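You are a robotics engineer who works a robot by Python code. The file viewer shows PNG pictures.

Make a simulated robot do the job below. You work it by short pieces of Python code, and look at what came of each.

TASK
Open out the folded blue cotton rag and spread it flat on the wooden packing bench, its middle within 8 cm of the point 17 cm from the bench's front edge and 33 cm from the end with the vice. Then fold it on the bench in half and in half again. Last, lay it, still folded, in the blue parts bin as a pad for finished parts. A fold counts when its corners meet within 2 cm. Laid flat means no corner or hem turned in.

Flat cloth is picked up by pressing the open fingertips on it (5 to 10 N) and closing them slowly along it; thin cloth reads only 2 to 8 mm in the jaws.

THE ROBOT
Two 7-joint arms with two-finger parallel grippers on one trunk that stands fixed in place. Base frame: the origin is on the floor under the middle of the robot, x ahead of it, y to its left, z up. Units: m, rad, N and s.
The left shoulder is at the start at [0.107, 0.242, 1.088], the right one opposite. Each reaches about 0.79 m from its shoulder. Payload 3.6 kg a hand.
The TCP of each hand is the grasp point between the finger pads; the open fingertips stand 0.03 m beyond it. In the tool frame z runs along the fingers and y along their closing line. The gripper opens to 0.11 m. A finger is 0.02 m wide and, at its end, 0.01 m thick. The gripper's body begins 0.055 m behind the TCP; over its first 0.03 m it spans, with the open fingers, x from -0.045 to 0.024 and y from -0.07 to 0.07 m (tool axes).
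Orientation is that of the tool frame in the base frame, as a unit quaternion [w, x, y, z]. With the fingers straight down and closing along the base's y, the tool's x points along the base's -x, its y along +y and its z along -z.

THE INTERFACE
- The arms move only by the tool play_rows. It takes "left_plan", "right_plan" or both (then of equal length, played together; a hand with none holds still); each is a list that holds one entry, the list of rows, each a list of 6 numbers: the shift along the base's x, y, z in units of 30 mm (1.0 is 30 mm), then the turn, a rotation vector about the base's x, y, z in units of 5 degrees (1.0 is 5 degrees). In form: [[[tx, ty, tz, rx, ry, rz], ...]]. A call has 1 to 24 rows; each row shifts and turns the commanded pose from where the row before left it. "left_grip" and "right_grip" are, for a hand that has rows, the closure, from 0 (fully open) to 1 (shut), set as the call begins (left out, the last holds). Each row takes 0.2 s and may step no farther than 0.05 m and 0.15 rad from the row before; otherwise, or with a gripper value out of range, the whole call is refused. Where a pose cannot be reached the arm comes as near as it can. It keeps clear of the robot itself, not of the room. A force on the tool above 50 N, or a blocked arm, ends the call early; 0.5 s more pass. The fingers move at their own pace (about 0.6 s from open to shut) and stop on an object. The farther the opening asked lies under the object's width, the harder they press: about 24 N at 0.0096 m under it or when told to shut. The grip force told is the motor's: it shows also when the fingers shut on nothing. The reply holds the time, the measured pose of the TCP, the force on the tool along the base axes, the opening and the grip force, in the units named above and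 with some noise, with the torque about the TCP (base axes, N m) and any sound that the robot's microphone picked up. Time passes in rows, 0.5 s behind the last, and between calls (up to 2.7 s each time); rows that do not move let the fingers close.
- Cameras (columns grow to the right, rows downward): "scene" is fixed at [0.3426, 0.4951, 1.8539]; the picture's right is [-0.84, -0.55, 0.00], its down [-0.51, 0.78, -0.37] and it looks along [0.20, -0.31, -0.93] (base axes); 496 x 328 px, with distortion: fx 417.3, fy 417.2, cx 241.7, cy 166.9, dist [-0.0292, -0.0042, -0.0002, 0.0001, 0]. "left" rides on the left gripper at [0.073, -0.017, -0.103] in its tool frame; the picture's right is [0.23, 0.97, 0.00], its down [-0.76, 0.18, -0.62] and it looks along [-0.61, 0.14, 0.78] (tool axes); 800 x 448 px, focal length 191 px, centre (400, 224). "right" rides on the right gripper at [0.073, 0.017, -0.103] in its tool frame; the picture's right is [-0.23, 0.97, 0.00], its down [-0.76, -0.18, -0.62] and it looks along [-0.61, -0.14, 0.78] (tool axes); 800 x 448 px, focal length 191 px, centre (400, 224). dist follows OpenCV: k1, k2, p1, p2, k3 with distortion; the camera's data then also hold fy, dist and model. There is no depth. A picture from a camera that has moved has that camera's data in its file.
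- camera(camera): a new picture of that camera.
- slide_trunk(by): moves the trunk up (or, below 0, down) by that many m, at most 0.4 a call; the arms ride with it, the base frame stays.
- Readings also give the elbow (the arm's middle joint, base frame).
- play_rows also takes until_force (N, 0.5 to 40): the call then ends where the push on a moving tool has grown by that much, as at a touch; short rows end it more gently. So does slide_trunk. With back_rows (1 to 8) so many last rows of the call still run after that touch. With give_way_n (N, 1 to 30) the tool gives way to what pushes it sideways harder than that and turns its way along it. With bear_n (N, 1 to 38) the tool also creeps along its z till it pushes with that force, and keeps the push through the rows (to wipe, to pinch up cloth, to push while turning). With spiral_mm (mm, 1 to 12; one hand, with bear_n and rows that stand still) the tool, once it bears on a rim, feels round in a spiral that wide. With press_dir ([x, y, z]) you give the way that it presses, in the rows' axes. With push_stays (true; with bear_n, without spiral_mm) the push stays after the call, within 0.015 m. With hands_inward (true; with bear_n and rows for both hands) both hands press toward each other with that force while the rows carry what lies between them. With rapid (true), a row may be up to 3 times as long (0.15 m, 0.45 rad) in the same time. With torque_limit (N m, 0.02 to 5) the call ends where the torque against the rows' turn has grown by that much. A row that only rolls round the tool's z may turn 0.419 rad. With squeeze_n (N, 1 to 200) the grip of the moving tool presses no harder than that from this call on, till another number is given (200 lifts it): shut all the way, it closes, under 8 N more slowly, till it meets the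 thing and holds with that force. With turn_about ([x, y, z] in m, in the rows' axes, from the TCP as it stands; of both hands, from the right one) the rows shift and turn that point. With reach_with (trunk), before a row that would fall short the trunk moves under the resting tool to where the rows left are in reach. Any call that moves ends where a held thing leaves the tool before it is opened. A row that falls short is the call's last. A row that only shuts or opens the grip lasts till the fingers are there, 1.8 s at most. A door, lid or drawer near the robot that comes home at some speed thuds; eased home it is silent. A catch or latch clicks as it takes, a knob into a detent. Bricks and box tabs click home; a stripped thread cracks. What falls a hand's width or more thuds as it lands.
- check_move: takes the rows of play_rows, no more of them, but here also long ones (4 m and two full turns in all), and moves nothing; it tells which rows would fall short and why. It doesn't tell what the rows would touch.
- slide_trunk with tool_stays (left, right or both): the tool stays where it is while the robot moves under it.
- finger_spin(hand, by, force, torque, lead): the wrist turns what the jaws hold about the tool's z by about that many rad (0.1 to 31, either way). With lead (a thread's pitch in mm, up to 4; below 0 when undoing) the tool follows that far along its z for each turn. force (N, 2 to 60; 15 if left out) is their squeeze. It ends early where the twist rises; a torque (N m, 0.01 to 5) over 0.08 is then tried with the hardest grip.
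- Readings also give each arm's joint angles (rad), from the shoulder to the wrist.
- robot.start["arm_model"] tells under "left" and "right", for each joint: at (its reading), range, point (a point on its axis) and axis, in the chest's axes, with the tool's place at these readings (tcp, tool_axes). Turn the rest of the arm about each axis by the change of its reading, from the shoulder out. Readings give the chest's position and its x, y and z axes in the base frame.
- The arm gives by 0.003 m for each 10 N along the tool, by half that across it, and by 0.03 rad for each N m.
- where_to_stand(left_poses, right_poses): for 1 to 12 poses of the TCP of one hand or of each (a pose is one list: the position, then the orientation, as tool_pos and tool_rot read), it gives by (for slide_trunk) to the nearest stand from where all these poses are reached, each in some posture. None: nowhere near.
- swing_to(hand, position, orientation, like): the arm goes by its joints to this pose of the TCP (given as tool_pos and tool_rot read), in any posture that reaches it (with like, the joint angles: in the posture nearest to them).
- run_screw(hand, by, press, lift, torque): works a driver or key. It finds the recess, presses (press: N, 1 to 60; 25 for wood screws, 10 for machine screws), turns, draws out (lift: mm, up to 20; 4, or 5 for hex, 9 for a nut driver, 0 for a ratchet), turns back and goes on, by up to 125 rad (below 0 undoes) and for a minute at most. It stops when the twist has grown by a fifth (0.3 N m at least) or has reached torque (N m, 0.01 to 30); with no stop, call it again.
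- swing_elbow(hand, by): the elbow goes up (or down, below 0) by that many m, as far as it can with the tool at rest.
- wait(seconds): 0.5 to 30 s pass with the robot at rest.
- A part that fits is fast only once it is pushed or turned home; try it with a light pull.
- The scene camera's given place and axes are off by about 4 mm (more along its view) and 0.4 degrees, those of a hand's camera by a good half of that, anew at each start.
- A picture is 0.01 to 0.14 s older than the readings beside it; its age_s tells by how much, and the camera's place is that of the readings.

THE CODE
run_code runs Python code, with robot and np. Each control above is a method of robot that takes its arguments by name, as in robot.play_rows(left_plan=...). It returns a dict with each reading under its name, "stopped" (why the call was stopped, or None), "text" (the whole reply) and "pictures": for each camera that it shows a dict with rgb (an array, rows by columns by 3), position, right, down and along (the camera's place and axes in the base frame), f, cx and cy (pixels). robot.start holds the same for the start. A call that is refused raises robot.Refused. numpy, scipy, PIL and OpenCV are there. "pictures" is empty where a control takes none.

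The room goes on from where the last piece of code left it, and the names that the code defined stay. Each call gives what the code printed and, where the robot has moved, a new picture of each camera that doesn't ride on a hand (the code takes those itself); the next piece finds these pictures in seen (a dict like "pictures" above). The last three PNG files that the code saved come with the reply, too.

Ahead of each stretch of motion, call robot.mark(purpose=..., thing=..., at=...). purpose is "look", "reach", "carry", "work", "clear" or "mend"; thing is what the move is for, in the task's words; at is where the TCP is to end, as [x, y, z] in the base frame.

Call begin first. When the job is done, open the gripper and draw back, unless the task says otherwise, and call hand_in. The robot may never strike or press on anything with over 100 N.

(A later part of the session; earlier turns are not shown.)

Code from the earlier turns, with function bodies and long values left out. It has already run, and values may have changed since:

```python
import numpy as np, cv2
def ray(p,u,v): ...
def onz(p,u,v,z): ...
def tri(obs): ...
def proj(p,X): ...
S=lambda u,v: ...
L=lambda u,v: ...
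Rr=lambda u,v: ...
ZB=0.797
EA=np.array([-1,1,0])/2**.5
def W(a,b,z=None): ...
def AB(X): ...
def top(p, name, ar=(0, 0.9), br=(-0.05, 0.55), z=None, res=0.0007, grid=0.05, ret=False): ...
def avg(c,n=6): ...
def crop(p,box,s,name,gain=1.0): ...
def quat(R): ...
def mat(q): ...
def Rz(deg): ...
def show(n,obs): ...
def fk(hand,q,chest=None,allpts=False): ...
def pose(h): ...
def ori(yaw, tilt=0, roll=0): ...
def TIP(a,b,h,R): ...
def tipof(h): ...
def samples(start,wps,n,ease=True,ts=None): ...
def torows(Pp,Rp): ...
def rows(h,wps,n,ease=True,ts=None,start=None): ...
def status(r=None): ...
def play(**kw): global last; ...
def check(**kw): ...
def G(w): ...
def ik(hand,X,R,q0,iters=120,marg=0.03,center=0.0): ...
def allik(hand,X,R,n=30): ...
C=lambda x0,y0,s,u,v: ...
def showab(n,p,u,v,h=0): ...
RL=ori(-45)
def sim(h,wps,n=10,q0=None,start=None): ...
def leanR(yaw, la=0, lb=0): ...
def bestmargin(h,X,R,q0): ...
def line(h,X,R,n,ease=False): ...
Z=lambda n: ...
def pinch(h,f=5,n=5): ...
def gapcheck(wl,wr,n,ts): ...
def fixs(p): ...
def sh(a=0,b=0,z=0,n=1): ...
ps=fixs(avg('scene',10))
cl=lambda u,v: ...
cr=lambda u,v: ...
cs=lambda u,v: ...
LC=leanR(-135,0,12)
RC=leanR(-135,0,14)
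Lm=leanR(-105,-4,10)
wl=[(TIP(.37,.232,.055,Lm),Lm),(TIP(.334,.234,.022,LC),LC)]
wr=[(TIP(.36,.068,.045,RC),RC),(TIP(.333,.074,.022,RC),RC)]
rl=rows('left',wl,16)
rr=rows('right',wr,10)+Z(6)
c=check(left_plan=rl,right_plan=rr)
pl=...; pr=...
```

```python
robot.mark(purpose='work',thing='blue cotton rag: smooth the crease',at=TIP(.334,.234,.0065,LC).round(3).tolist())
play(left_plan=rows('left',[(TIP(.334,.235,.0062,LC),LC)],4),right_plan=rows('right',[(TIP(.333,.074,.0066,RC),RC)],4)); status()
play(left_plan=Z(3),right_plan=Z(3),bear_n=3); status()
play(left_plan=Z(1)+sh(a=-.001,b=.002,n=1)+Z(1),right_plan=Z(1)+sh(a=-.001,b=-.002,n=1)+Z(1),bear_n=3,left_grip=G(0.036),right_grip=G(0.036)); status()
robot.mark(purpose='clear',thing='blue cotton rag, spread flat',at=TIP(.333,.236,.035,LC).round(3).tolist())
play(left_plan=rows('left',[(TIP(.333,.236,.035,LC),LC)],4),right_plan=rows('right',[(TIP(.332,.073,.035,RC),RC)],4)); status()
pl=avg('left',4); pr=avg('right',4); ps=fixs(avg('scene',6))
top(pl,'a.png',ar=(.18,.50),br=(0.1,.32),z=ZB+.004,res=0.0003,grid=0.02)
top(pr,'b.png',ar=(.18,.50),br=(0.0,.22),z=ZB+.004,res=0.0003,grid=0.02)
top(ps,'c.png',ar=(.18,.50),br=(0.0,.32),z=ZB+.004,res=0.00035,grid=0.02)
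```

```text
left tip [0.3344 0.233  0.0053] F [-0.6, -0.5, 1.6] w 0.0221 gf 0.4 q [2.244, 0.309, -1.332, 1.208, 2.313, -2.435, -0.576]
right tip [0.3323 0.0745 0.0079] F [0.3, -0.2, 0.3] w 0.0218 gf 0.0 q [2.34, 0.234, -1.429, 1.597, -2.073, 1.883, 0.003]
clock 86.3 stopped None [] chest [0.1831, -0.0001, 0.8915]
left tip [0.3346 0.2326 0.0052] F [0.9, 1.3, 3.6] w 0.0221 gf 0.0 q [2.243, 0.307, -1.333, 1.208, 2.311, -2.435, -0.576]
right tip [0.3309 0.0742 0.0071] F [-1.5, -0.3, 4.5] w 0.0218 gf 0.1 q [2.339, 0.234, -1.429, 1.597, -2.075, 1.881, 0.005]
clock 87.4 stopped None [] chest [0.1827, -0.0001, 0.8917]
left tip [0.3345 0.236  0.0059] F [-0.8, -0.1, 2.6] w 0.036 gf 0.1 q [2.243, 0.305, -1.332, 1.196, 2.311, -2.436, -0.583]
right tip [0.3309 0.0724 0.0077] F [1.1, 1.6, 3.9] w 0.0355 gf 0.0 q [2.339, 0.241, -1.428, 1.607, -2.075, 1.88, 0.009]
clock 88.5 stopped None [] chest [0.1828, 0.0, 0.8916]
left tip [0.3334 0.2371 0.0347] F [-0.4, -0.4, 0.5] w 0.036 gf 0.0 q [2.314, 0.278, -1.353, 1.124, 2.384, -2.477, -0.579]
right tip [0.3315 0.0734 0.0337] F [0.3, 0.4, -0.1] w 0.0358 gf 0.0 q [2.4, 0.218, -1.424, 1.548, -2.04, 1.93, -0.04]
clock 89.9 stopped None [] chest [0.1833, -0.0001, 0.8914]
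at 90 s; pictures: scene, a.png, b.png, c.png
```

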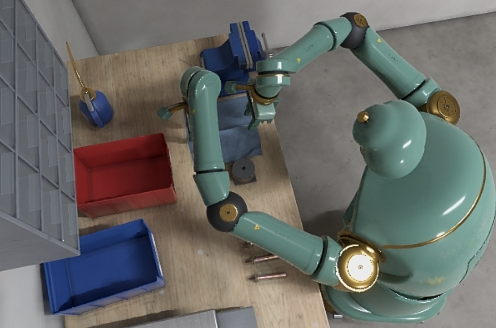

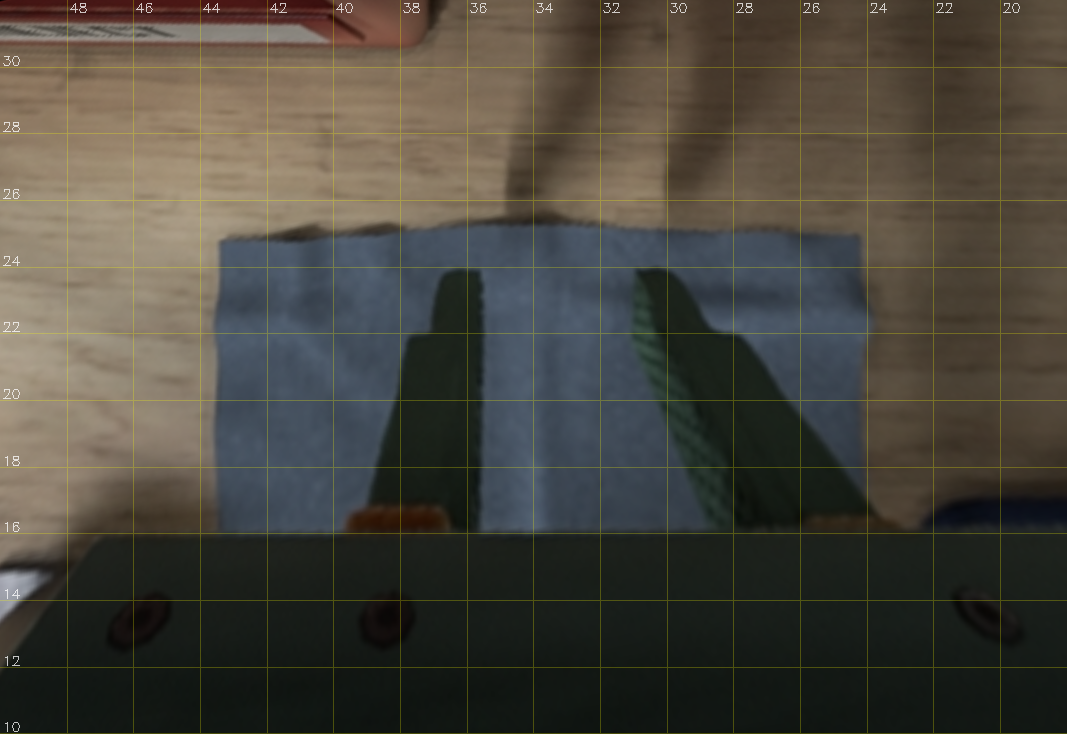

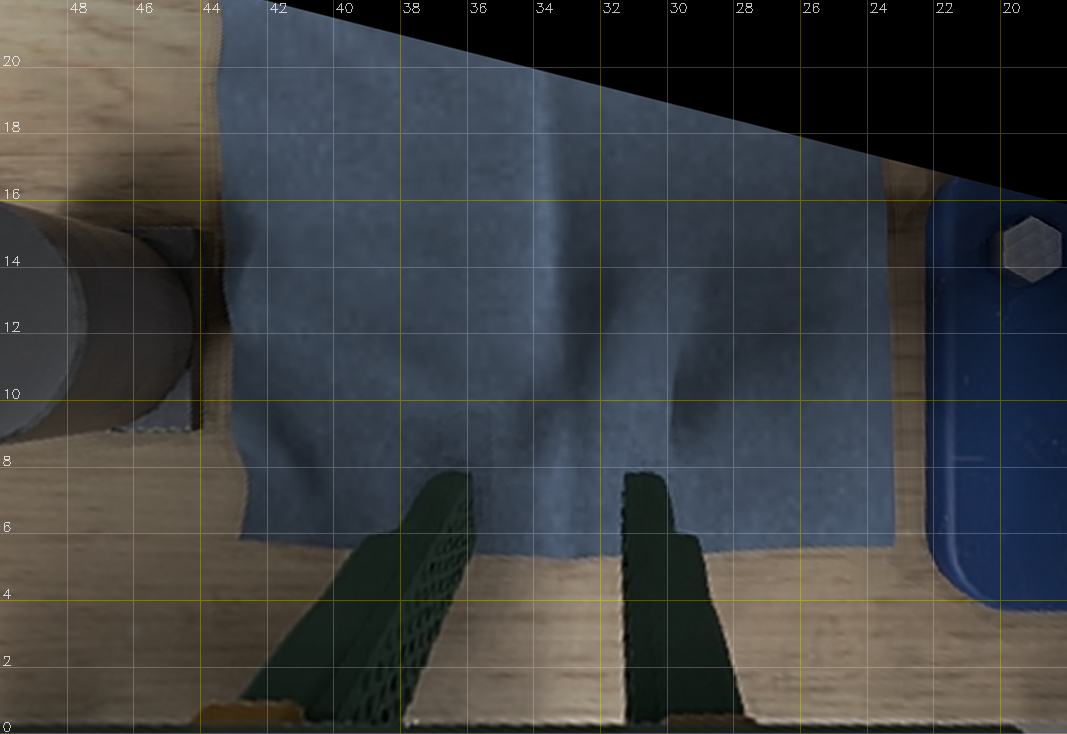

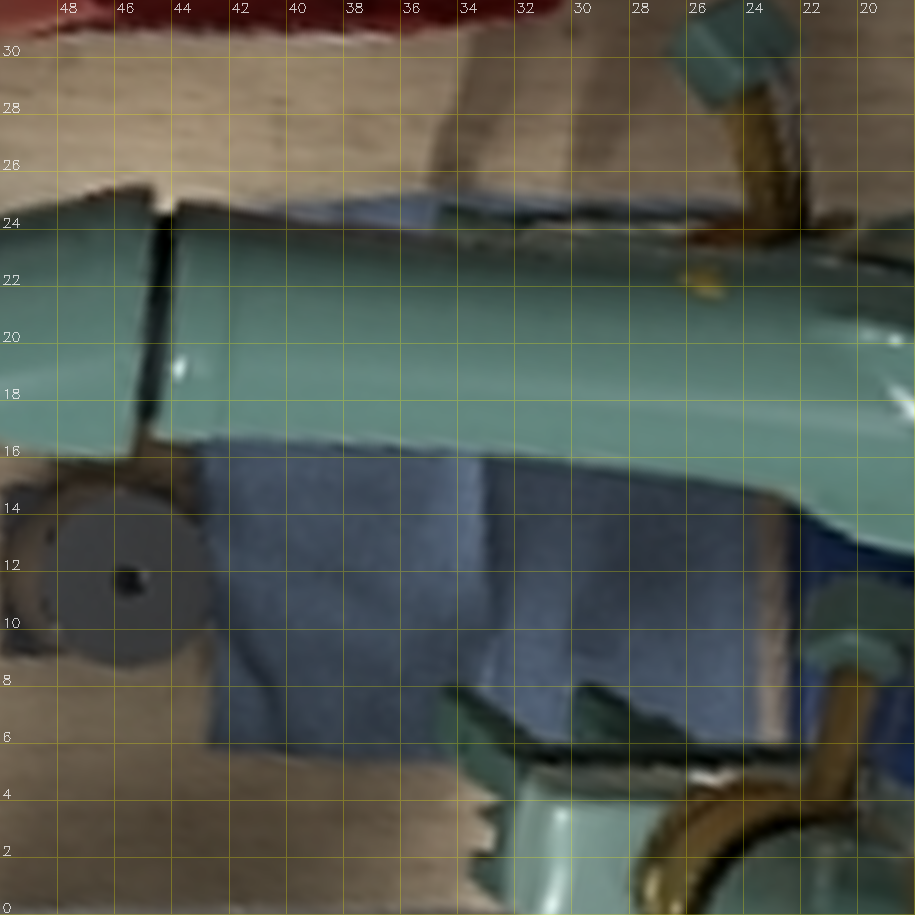

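```python
last=robot.wait(seconds=1.5)
robot.mark(purpose='reach',thing='blue cotton rag, ends of its middle line',at=TIP(.3355,.236,.006,LC).round(3).tolist())
play(left_plan=rows('left',[(TIP(.3352,.236,.0065,LC),LC)],5),right_plan=rows('right',[(TIP(.3315,.074,.0075,RC),RC)],5),left_grip=G(.027),right_grip=G(.027)); status()
robot.mark(purpose='work',thing='blue cotton rag: pinch the middle line for the first fold',at=pose('left')[0].round(3).tolist())
play(left_plan=Z(3),right_plan=Z(3),bear_n=5); status()
play(left_plan=Z(5),right_plan=Z(5),bear_n=5,left_grip=1.0,right_grip=1.0,squeeze_n=7); status()
pl=avg('left',2); pr=avg('right',2)
crop(pl,(230,40,590,280),4,'a.png',1.7); crop(pr,(230,0,590,260),4,'b.png',1.7)
```

```text
left tip [0.3338 0.2351 0.0063] F [0.1, -0.2, -0.6] w 0.0267 gf 0.0 q [2.251, 0.302, -1.344, 1.19, 2.318, -2.429, -0.579]
right tip [0.3305 0.0747 0.0077] F [1.0, 0.2, 2.3] w 0.0269 gf 0.0 q [2.347, 0.234, -1.438, 1.6, -2.072, 1.881, 0.009]
clock 92.8 stopped None [] chest [0.1831, -0.0001, 0.8916]
left tip [0.3348 0.2363 0.0067] F [-0.4, 0.0, 6.0] w 0.0267 gf 0.0 q [2.248, 0.305, -1.34, 1.192, 2.311, -2.426, -0.583]
right tip [0.3303 0.075  0.0076] F [-0.2, 0.5, 5.3] w 0.0269 gf 0.2 q [2.346, 0.234, -1.438, 1.597, -2.07, 1.88, 0.005]
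clock 93.5 stopped None [] chest [0.1834, 0.0, 0.8921]
left tip [0.3345 0.2369 0.0067] F [-0.6, -0.4, 5.1] w 0.0024 gf 8.0 q [2.246, 0.307, -1.337, 1.196, 2.306, -2.424, -0.592]
right tip [0.3304 0.0752 0.0077] F [-0.3, 0.8, 2.0] w 0.0022 gf 8.3 q [2.346, 0.234, -1.438, 1.597, -2.07, 1.878, 0.003]
clock 96.3 stopped None [] chest [0.1835, 0.0001, 0.8919]
at 96 s; pictures: scene, a.png, b.png
```

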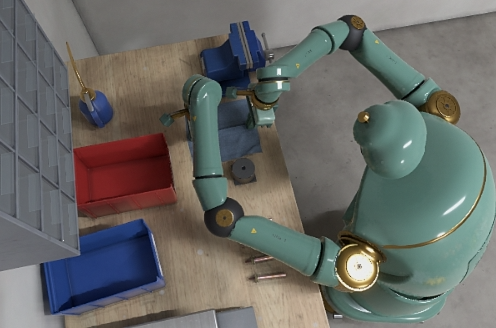

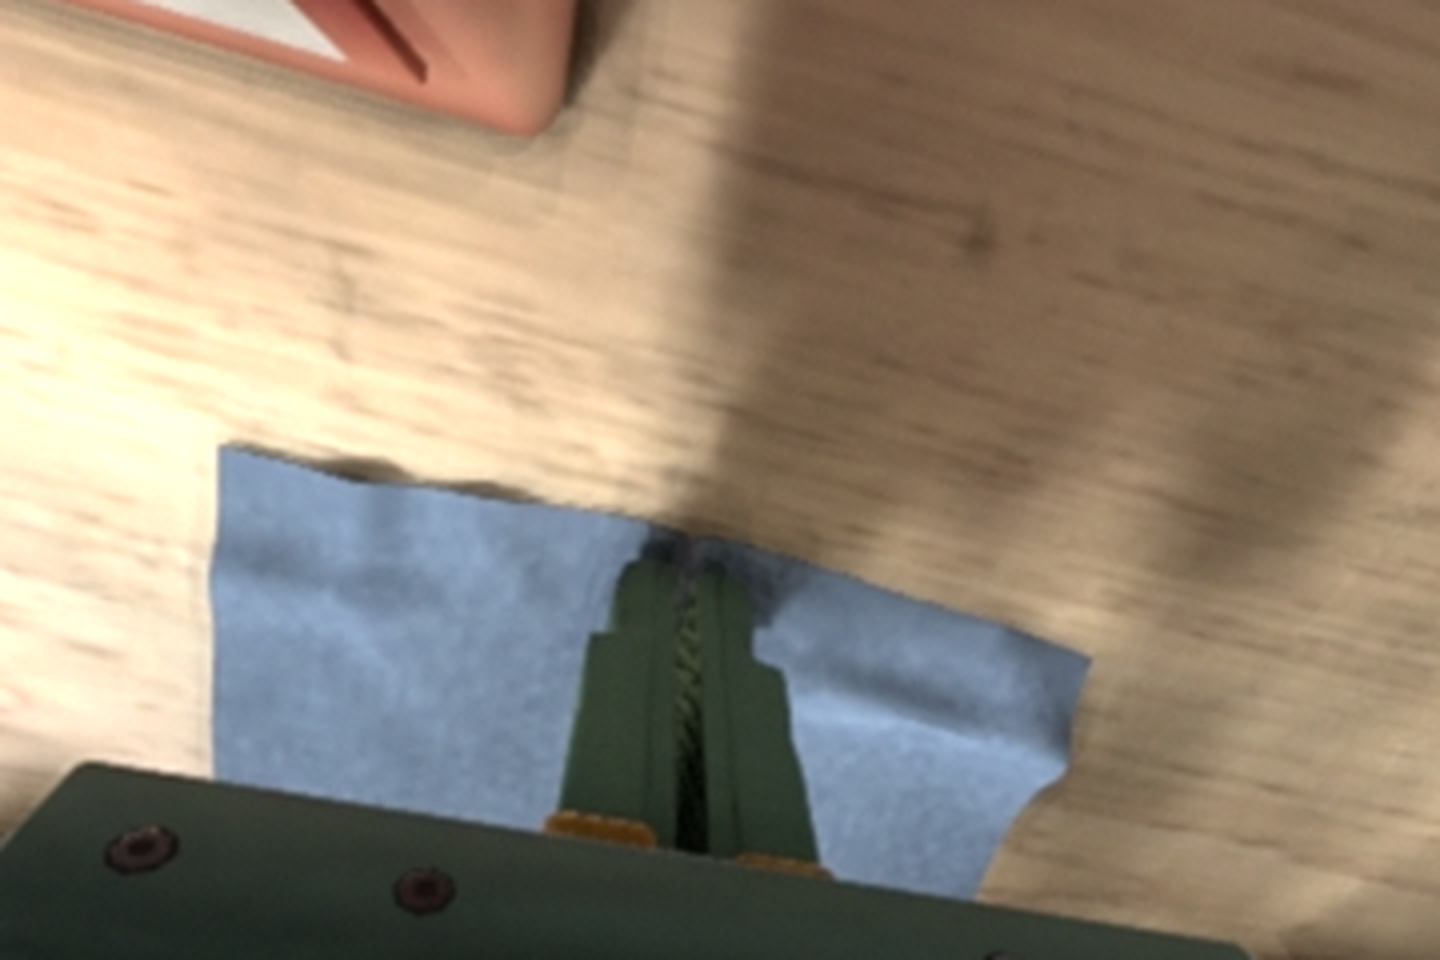

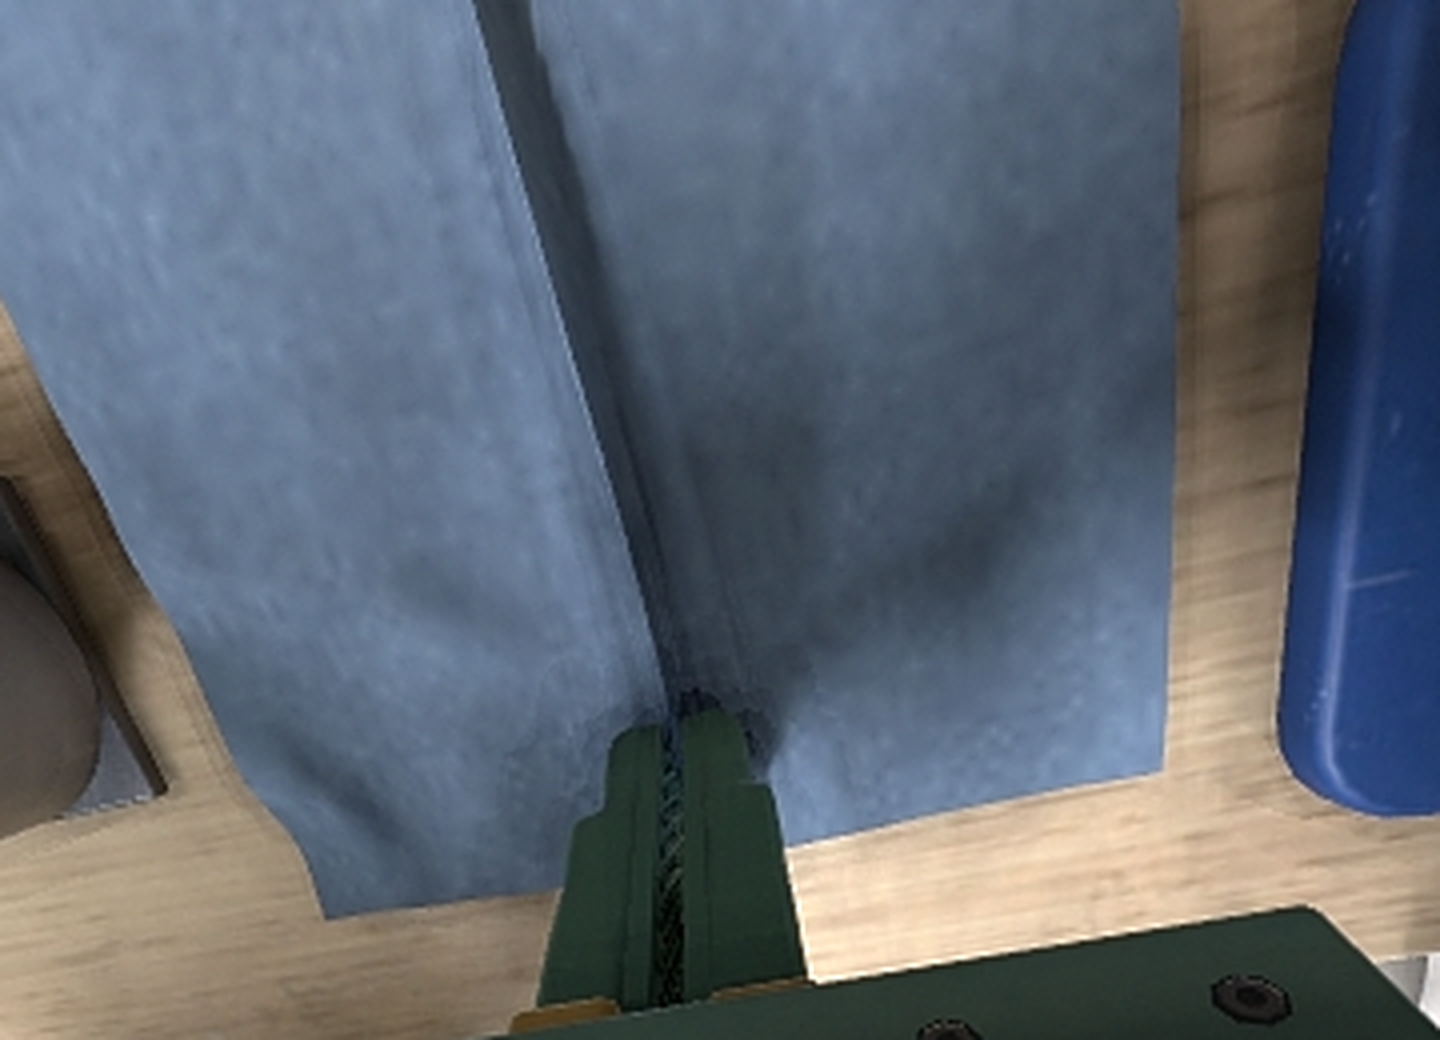

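```python
LA=leanR(-135,-6,12); RA=leanR(-135,-3,14); LB=leanR(-135,-10,12); RB=leanR(-135,-8,14)
wl=[(TIP(.331,.234,.055,LC),LC),(TIP(.312,.228,.095,LA),LA),(TIP(.277,.224,.108,LB),LB)]
wr=[(TIP(.327,.0725,.056,RC),RC),(TIP(.309,.0665,.096,RA),RA),(TIP(.275,.0625,.109,RB),RB)]
ts=[.38,.72,1]
rl=rows('left',wl,12,ts=ts); rr=rows('right',wr,12,ts=ts); gapcheck(wl,wr,12,ts)
c=check(left_plan=rl,right_plan=rr)
if 'short' not in c['text']:
    robot.mark(purpose='work',thing='blue cotton rag: first fold',at=wl[-1][0].round(3).tolist())
    play(left_plan=rl,right_plan=rr,left_grip=1.0,right_grip=1.0,squeeze_n=15); status()
    pl=avg('left',2); pr=avg('right',2); ps=fixs(avg('scene',3))
    crop(pl,(280,80,520,260),5,'a.png',1.7); crop(pr,(280,0,560,240),4,'b.png',1.7); crop(ps,(170,60,290,170),8,'c.png',1.5)
```

```text
gap [0.162 0.162 0.162 0.162 0.162 0.162 0.162 0.162 0.162 0.162 0.162 0.162
 0.162]
check: every row is in reach
left tip [0.2769 0.2252 0.1053] F [0.6, -0.6, 0.2] w 0.0022 gf 13.3 q [2.403, 0.098, -1.218, 0.827, 2.22, -2.382, -0.764]
right tip [0.2766 0.0629 0.106 ] F [-0.3, -0.1, -0.7] w 0.002 gf 14.6 q [2.608, 0.251, -1.506, 1.415, -2.021, 2.035, -0.267]
clock 99.2 stopped None [] chest [0.1843, -0.0002, 0.8914]
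at 100 s; pictures: scene, a.png, b.png, c.png
```

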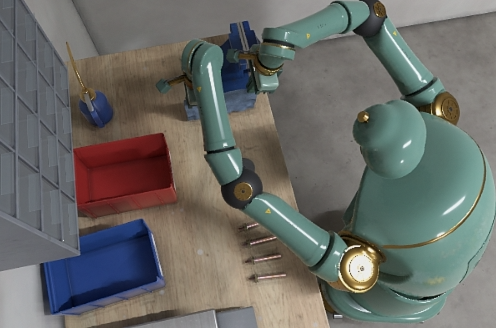

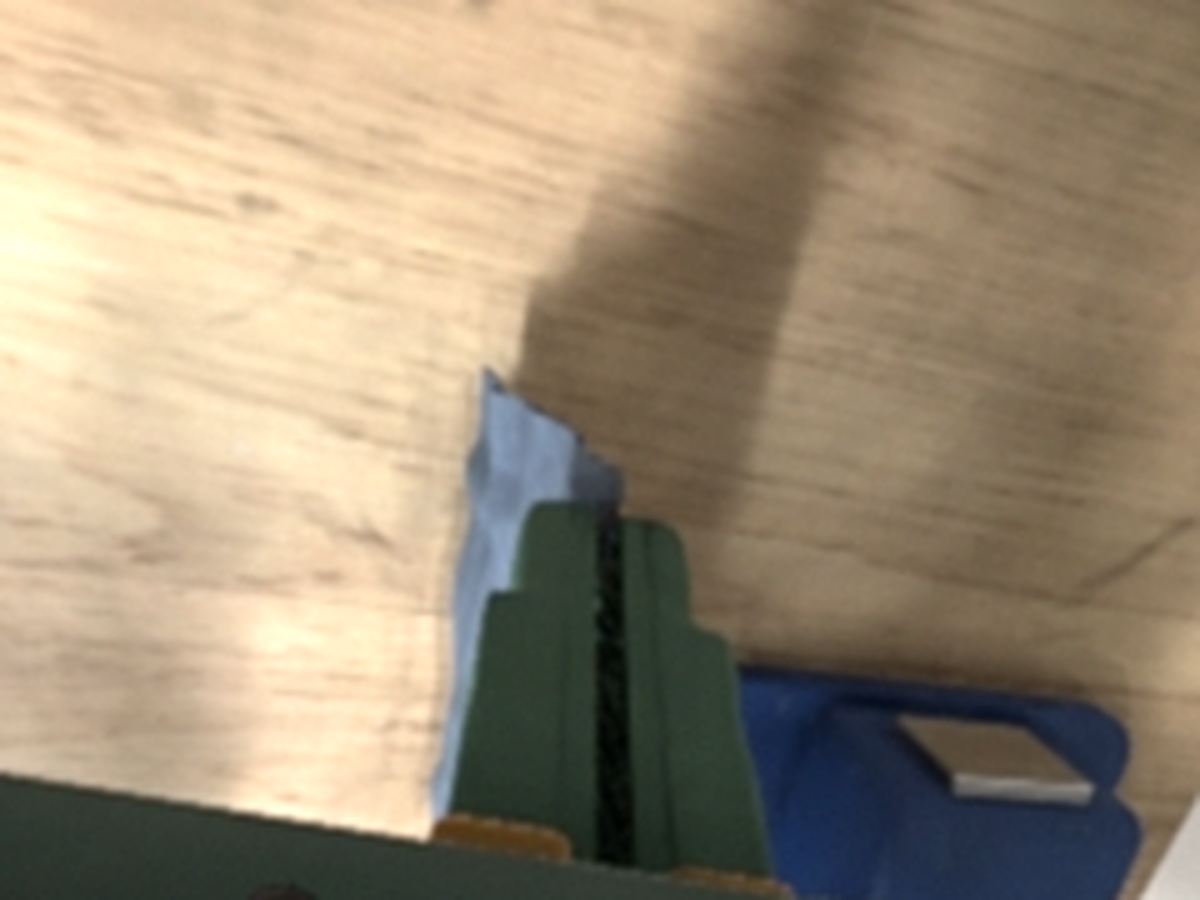

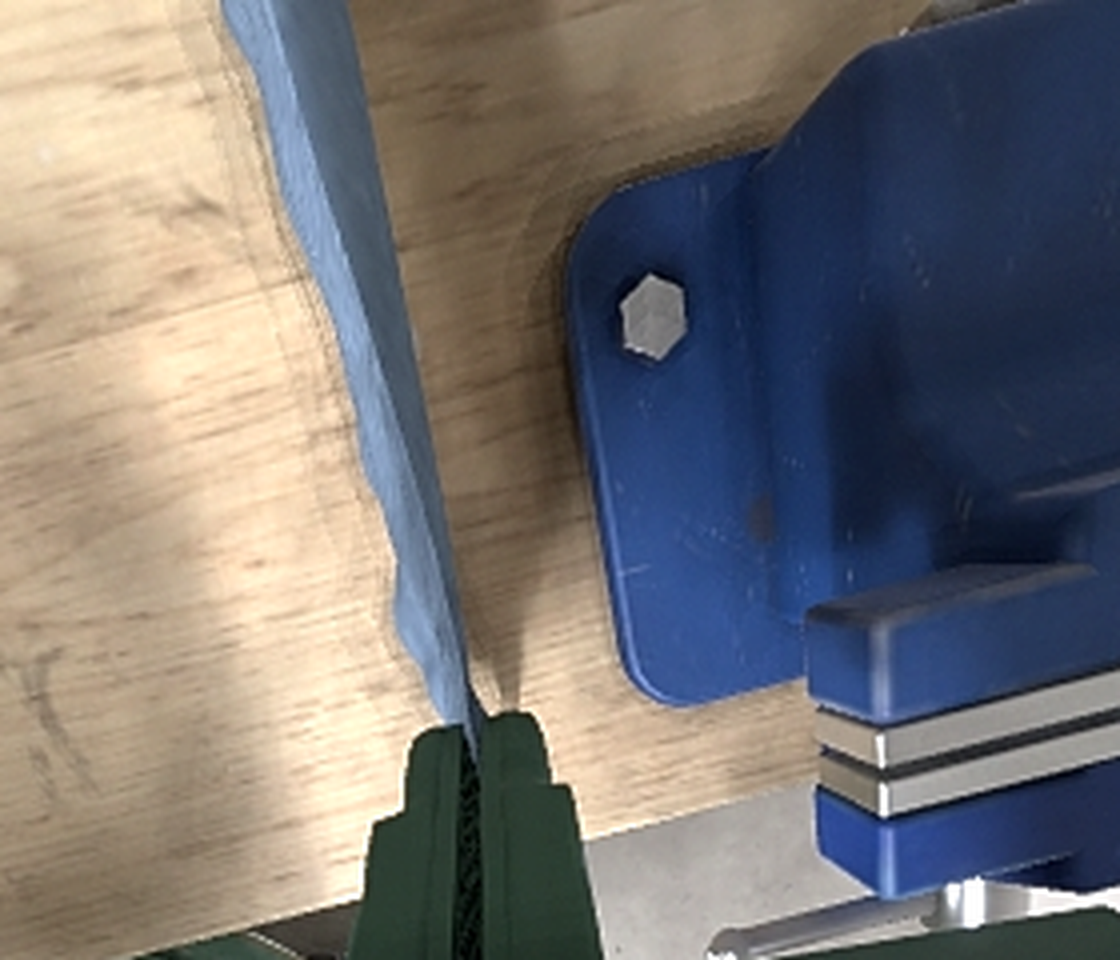

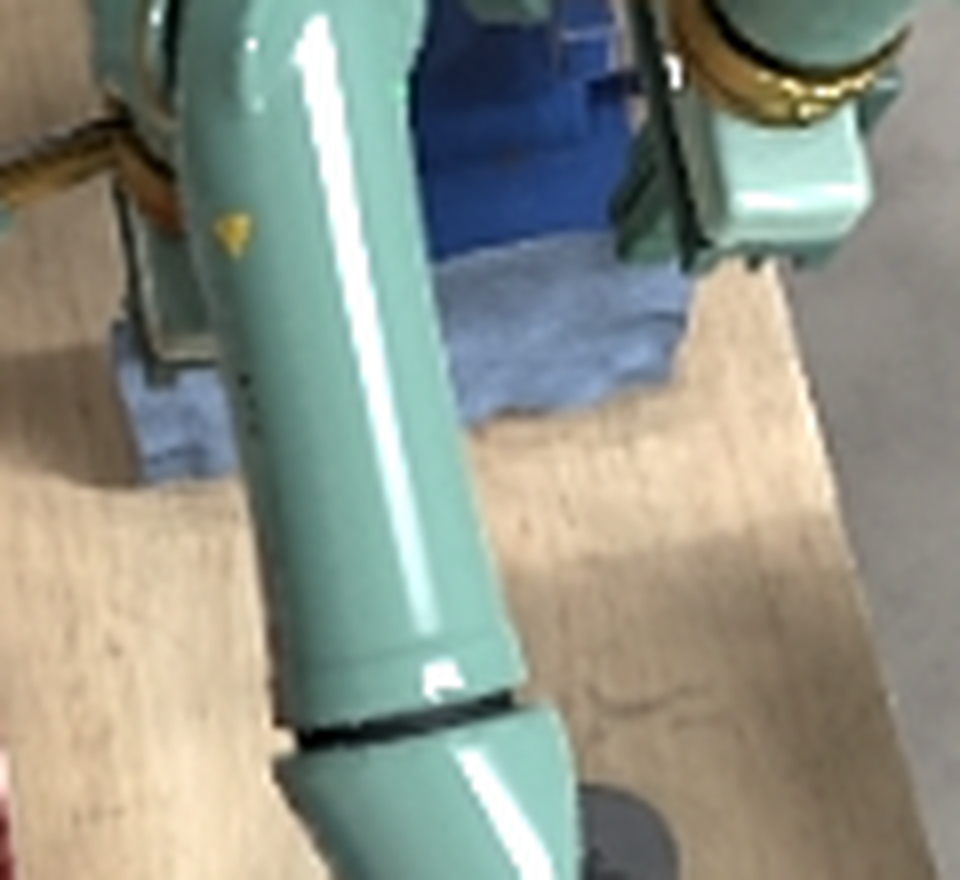

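```python
pl=avg('left',4); pr=avg('right',4); ps=fixs(avg('scene',6))
crop(pl,(350,135,430,215),12,'a.png',1.8); crop(ps,(175,85,265,130),14,'c.png',1.6)
show('far lower corner',[(pl,*C(280,80,5,487,368)),(ps,*C(170,60,8,140,485))])
for uv in [(222,20),(275,200),(345,370),(398,560),(397,625),(430,690)]:
    print(uv,AB(onz(pr,*C(280,0,4,*uv),ZB+.02)).round(3))
for uv in [(470,430),(560,412),(670,378),(235,478)]:
    print(uv,AB(onz(ps,*C(170,60,8,*uv),ZB+.02)).round(3))
```

```text
far lower corner [0.761 0.114 0.821] ab [0.291 0.241] h 0.024 [0.0012, 0.0012]
(222, 20) [0.29  0.216]
(275, 200) [0.289 0.184]
(345, 370) [0.283 0.149]
(398, 560) [0.283 0.103]
(397, 625) [0.288 0.087]
(430, 690) [0.283 0.067]
(470, 430) [0.291 0.125]
(560, 412) [0.291 0.092]
(670, 378) [0.286 0.051]
(235, 478) [0.293 0.209]
at 100 s; pictures: a.png, c.png
```

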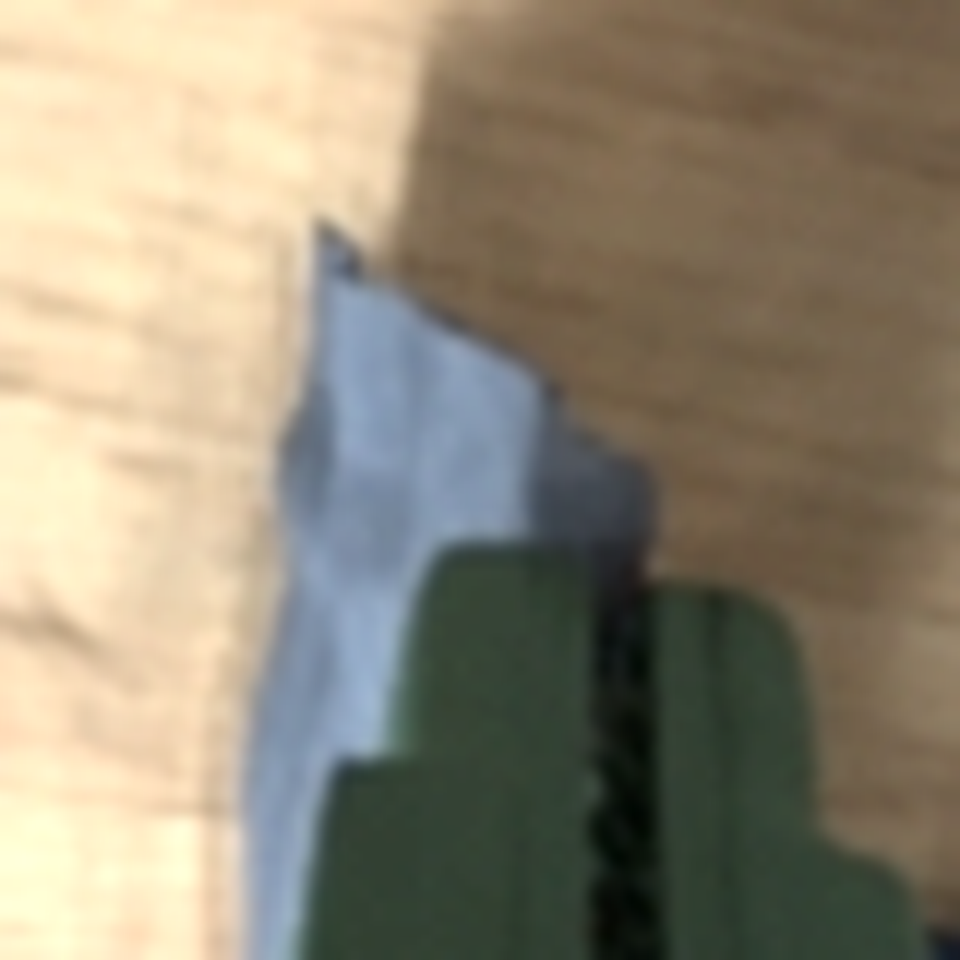

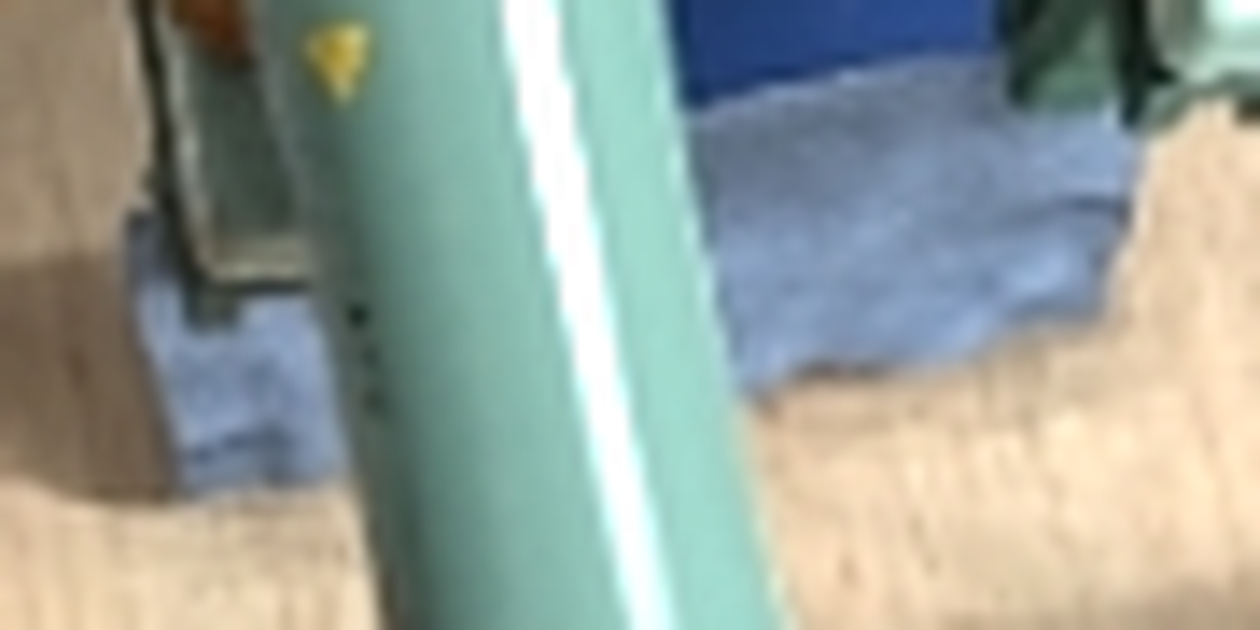

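```python
wl=[];wr=[]
for a,h,la in [(.283,.088,-15),(.302,.083,-18),(.325,.072,-20),(.355,.041,-22),(.374,.013,-23)]:
    Rl=leanR(-135,la,11); Rr_=leanR(-135,la,13)
    wl.append((TIP(a+.001,.2245,h+.001,Rl),Rl)); wr.append((TIP(a,.063,h+.001,Rr_),Rr_))
ts=[.17,.33,.5,.78,1]
rl=rows('left',wl,13,ts=ts); rr=rows('right',wr,13,ts=ts); gapcheck(wl,wr,13,ts)
c=check(left_plan=rl,right_plan=rr)
if 'short' not in c['text']:
    robot.mark(purpose='work',thing='blue cotton rag: lay the first fold down',at=wl[-1][0].round(3).tolist())
    play(left_plan=rl,right_plan=rr); status()
    pl=avg('left',3); pr=avg('right',3); ps=fixs(avg('scene',4))
    crop(pl,(300,100,580,280),5,'a.png',1.7); crop(pr,(300,0,580,240),4,'b.png',1.7)
    top(ps,'c.png',ar=(.18,.50),br=(0.0,.32),z=ZB+.006,res=0.00035,grid=0.02)
```

```text
gap [0.162 0.162 0.162 0.161 0.161 0.162 0.162 0.162 0.162 0.162 0.162 0.162
 0.162 0.162]
check: every row is in reach
left tip [0.3756 0.2225 0.0137] F [0.2, 0.7, 1.0] w 0.0021 gf 14.0 q [2.07, 0.672, -1.103, 1.791, 2.033, -2.072, -0.613]
right tip [0.3738 0.0616 0.0136] F [-0.5, -0.2, 0.4] w 0.002 gf 13.5 q [2.566, 0.014, -1.606, 1.702, -2.224, 2.032, 0.194]
clock 103.0 stopped None [] chest [0.1842, -0.0002, 0.8914]
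at 103 s; pictures: scene, a.png, b.png, c.png
```

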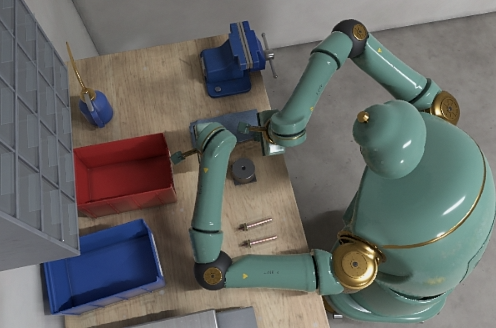

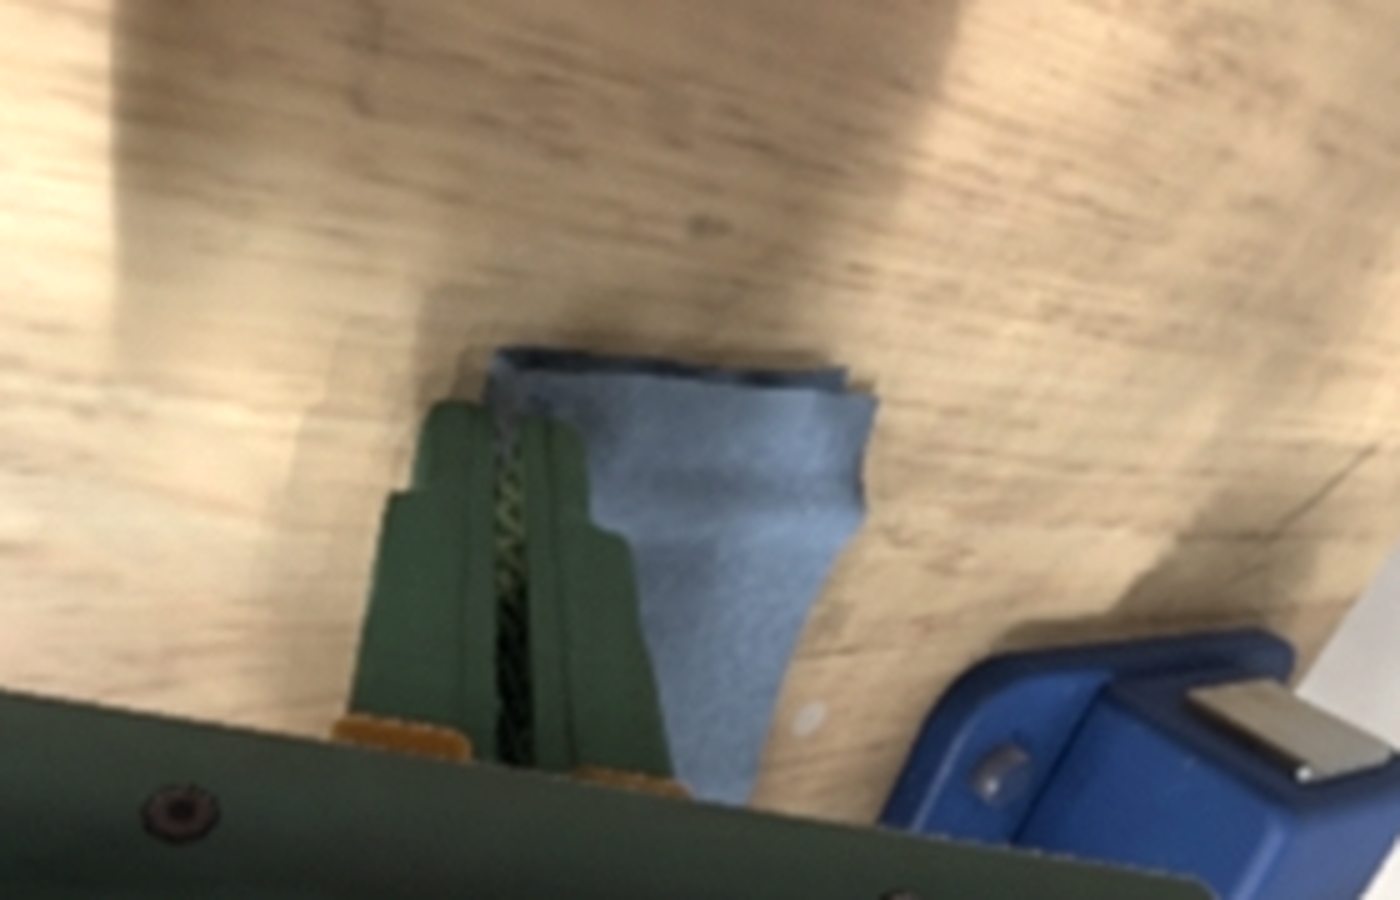

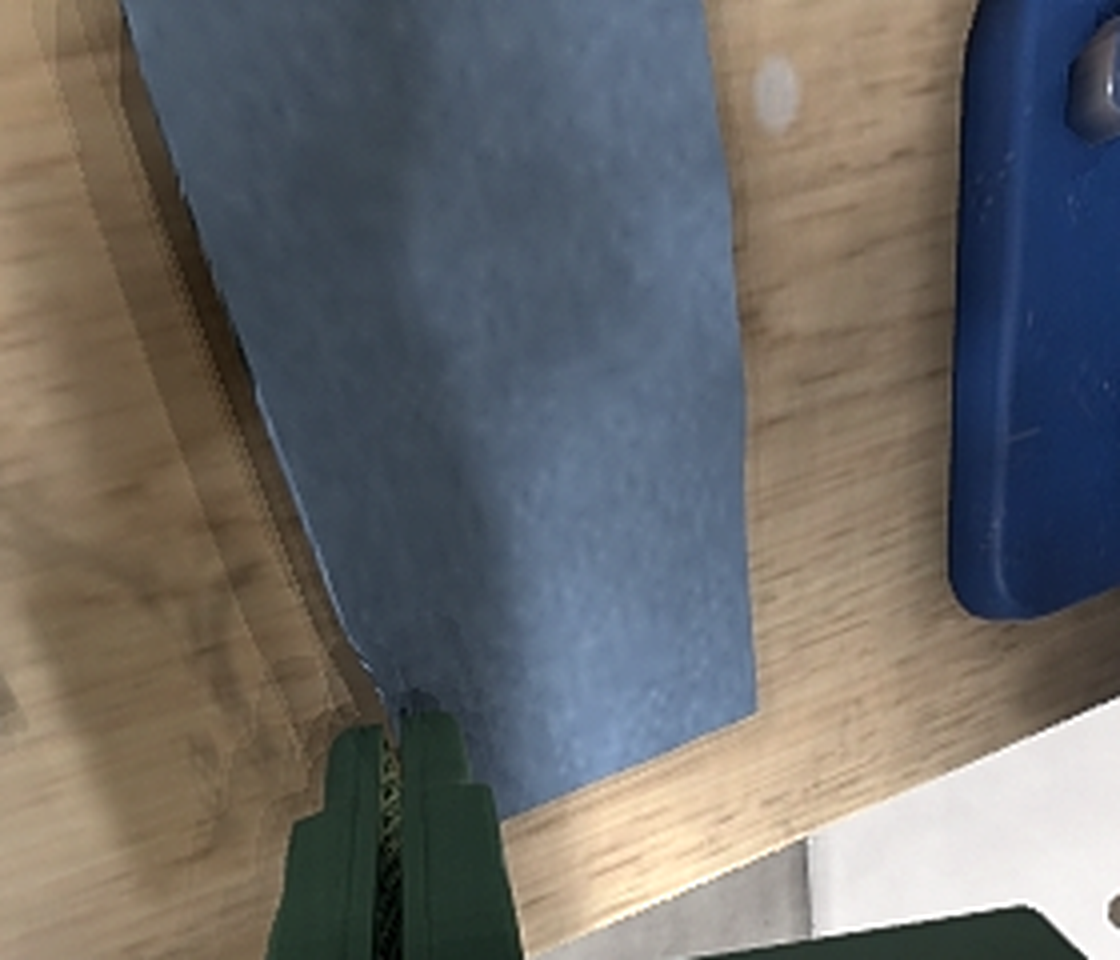

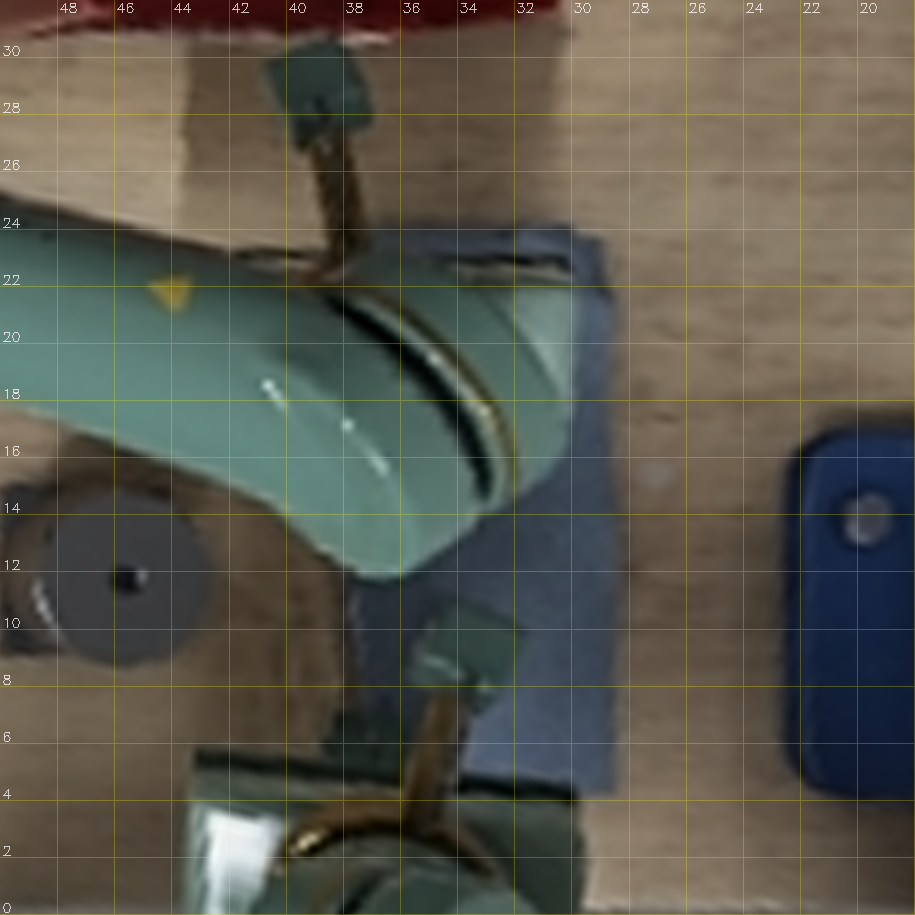

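```python
def back(h,d):
    X,R=pose(h); return (X-d*R[:,2]+0.004*EA,R)
robot.mark(purpose='clear',thing='blue cotton rag, folded once',at=back('left',.035)[0].round(3).tolist())
play(left_plan=Z(1)+rows('left',[back('left',.035)],4),right_plan=Z(1)+rows('right',[back('right',.035)],4),left_grip=G(.012),right_grip=G(.012)); status()
RP=leanR(-135,0,52); Rm=leanR(-135,-12,30)
wr=[(TIP(.37,-.02,.065,Rm),Rm),(TIP(.335,-.095,.06,RP),RP)]
Lm=leanR(-95,-12,5)
wl=[(TIP(.365,.195,.062,Lm),Lm),(TIP(.334,.141,.045,RL),RL)]
rr=rows('right',wr,12)+Z(5); rl=rows('left',wl,17)
print(np.linalg.norm(np.array(rl)[:,3:],axis=1).max()*np.radians(5))
c=check(left_plan=rl,right_plan=rr)
if 'short' not in c['text']:
    robot.mark(purpose='reach',thing='blue cotton rag, middle of the folded strip',at=wl[-1][0].round(3).tolist())
    play(left_plan=rl,right_plan=rr,left_grip=G(.052)); status()
    pl=avg('left',5); pr=avg('right',6)
    top(pl,'a.png',ar=(.22,.46),br=(0.0,.28),z=ZB+.006,res=0.00028,grid=0.02)
    crop(pr,(280,0,560,160),5,'b.png',1.7)
    crop(pl,(200,60,600,280),4,'c.png',1.7)
```

```text
left tip [0.3916 0.2169 0.0446] F [-0.2, 0.3, 0.1] w 0.012 gf 0.1 q [2.145, 0.696, -1.093, 1.813, 2.152, -2.143, -0.552]
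right tip [0.39   0.0533 0.0462] F [-0.1, -0.3, 0.9] w 0.012 gf 0.0 q [2.641, -0.005, -1.56, 1.688, -2.178, 2.08, 0.176]
clock 104.7 stopped None [] chest [0.1844, -0.0002, 0.8911]
0.12431253306044841
check: right hand would fall short: row 10, 11, 12 (row 10: joint 4 at its end (1 is at the shoulder); short by 0.014 m and 0.052 rad; the last pose is in reach with the trunk moved by 0.15 m; with reach_with the robot looks for a place from which the rows are in reach)
at 105 s; pictures: scene
```

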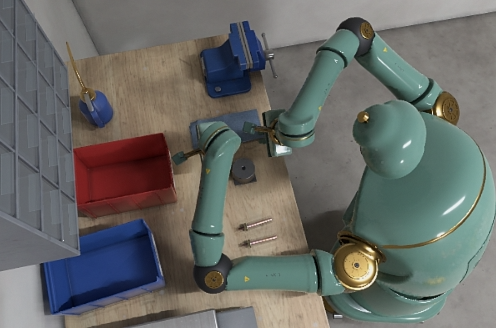

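```python
RP=leanR(-135,0,42); Rm=leanR(-135,-12,26)
wr=[(TIP(.35,-.02,.075,Rm),Rm),(TIP(.285,-.10,.10,RP),RP)]
rr=rows('right',wr,12)+Z(5)
c=check(left_plan=rl,right_plan=rr)
if 'short' not in c['text']:
    robot.mark(purpose='reach',thing='blue cotton rag, middle of the folded strip',at=wl[-1][0].round(3).tolist())
    play(left_plan=rl,right_plan=rr,left_grip=G(.052)); status()
    pl=avg('left',5); pr=avg('right',6)
    top(pl,'a.png',ar=(.22,.46),br=(0.0,.28),z=ZB+.006,res=0.00028,grid=0.02)
    crop(pr,(200,0,480,160),5,'b.png',1.7)
    crop(pl,(200,60,600,280),4,'c.png',1.7)
```

```text
check: every row is in reach
left tip [0.335  0.1422 0.0454] F [-0.3, 0.0, -0.8] w 0.0523 gf 0.0 q [2.56, 0.265, -1.726, 1.258, 2.697, -2.079, 0.897]
right tip [ 0.2836 -0.098   0.099 ] F [0.0, -0.4, -0.3] w 0.012 gf 0.0 q [2.243, 0.986, -0.972, 2.367, -1.97, 1.714, 0.161]
clock 108.6 stopped None [] chest [0.1824, -0.0006, 0.8953]
at 109 s; pictures: scene, a.png, b.png, c.png
```

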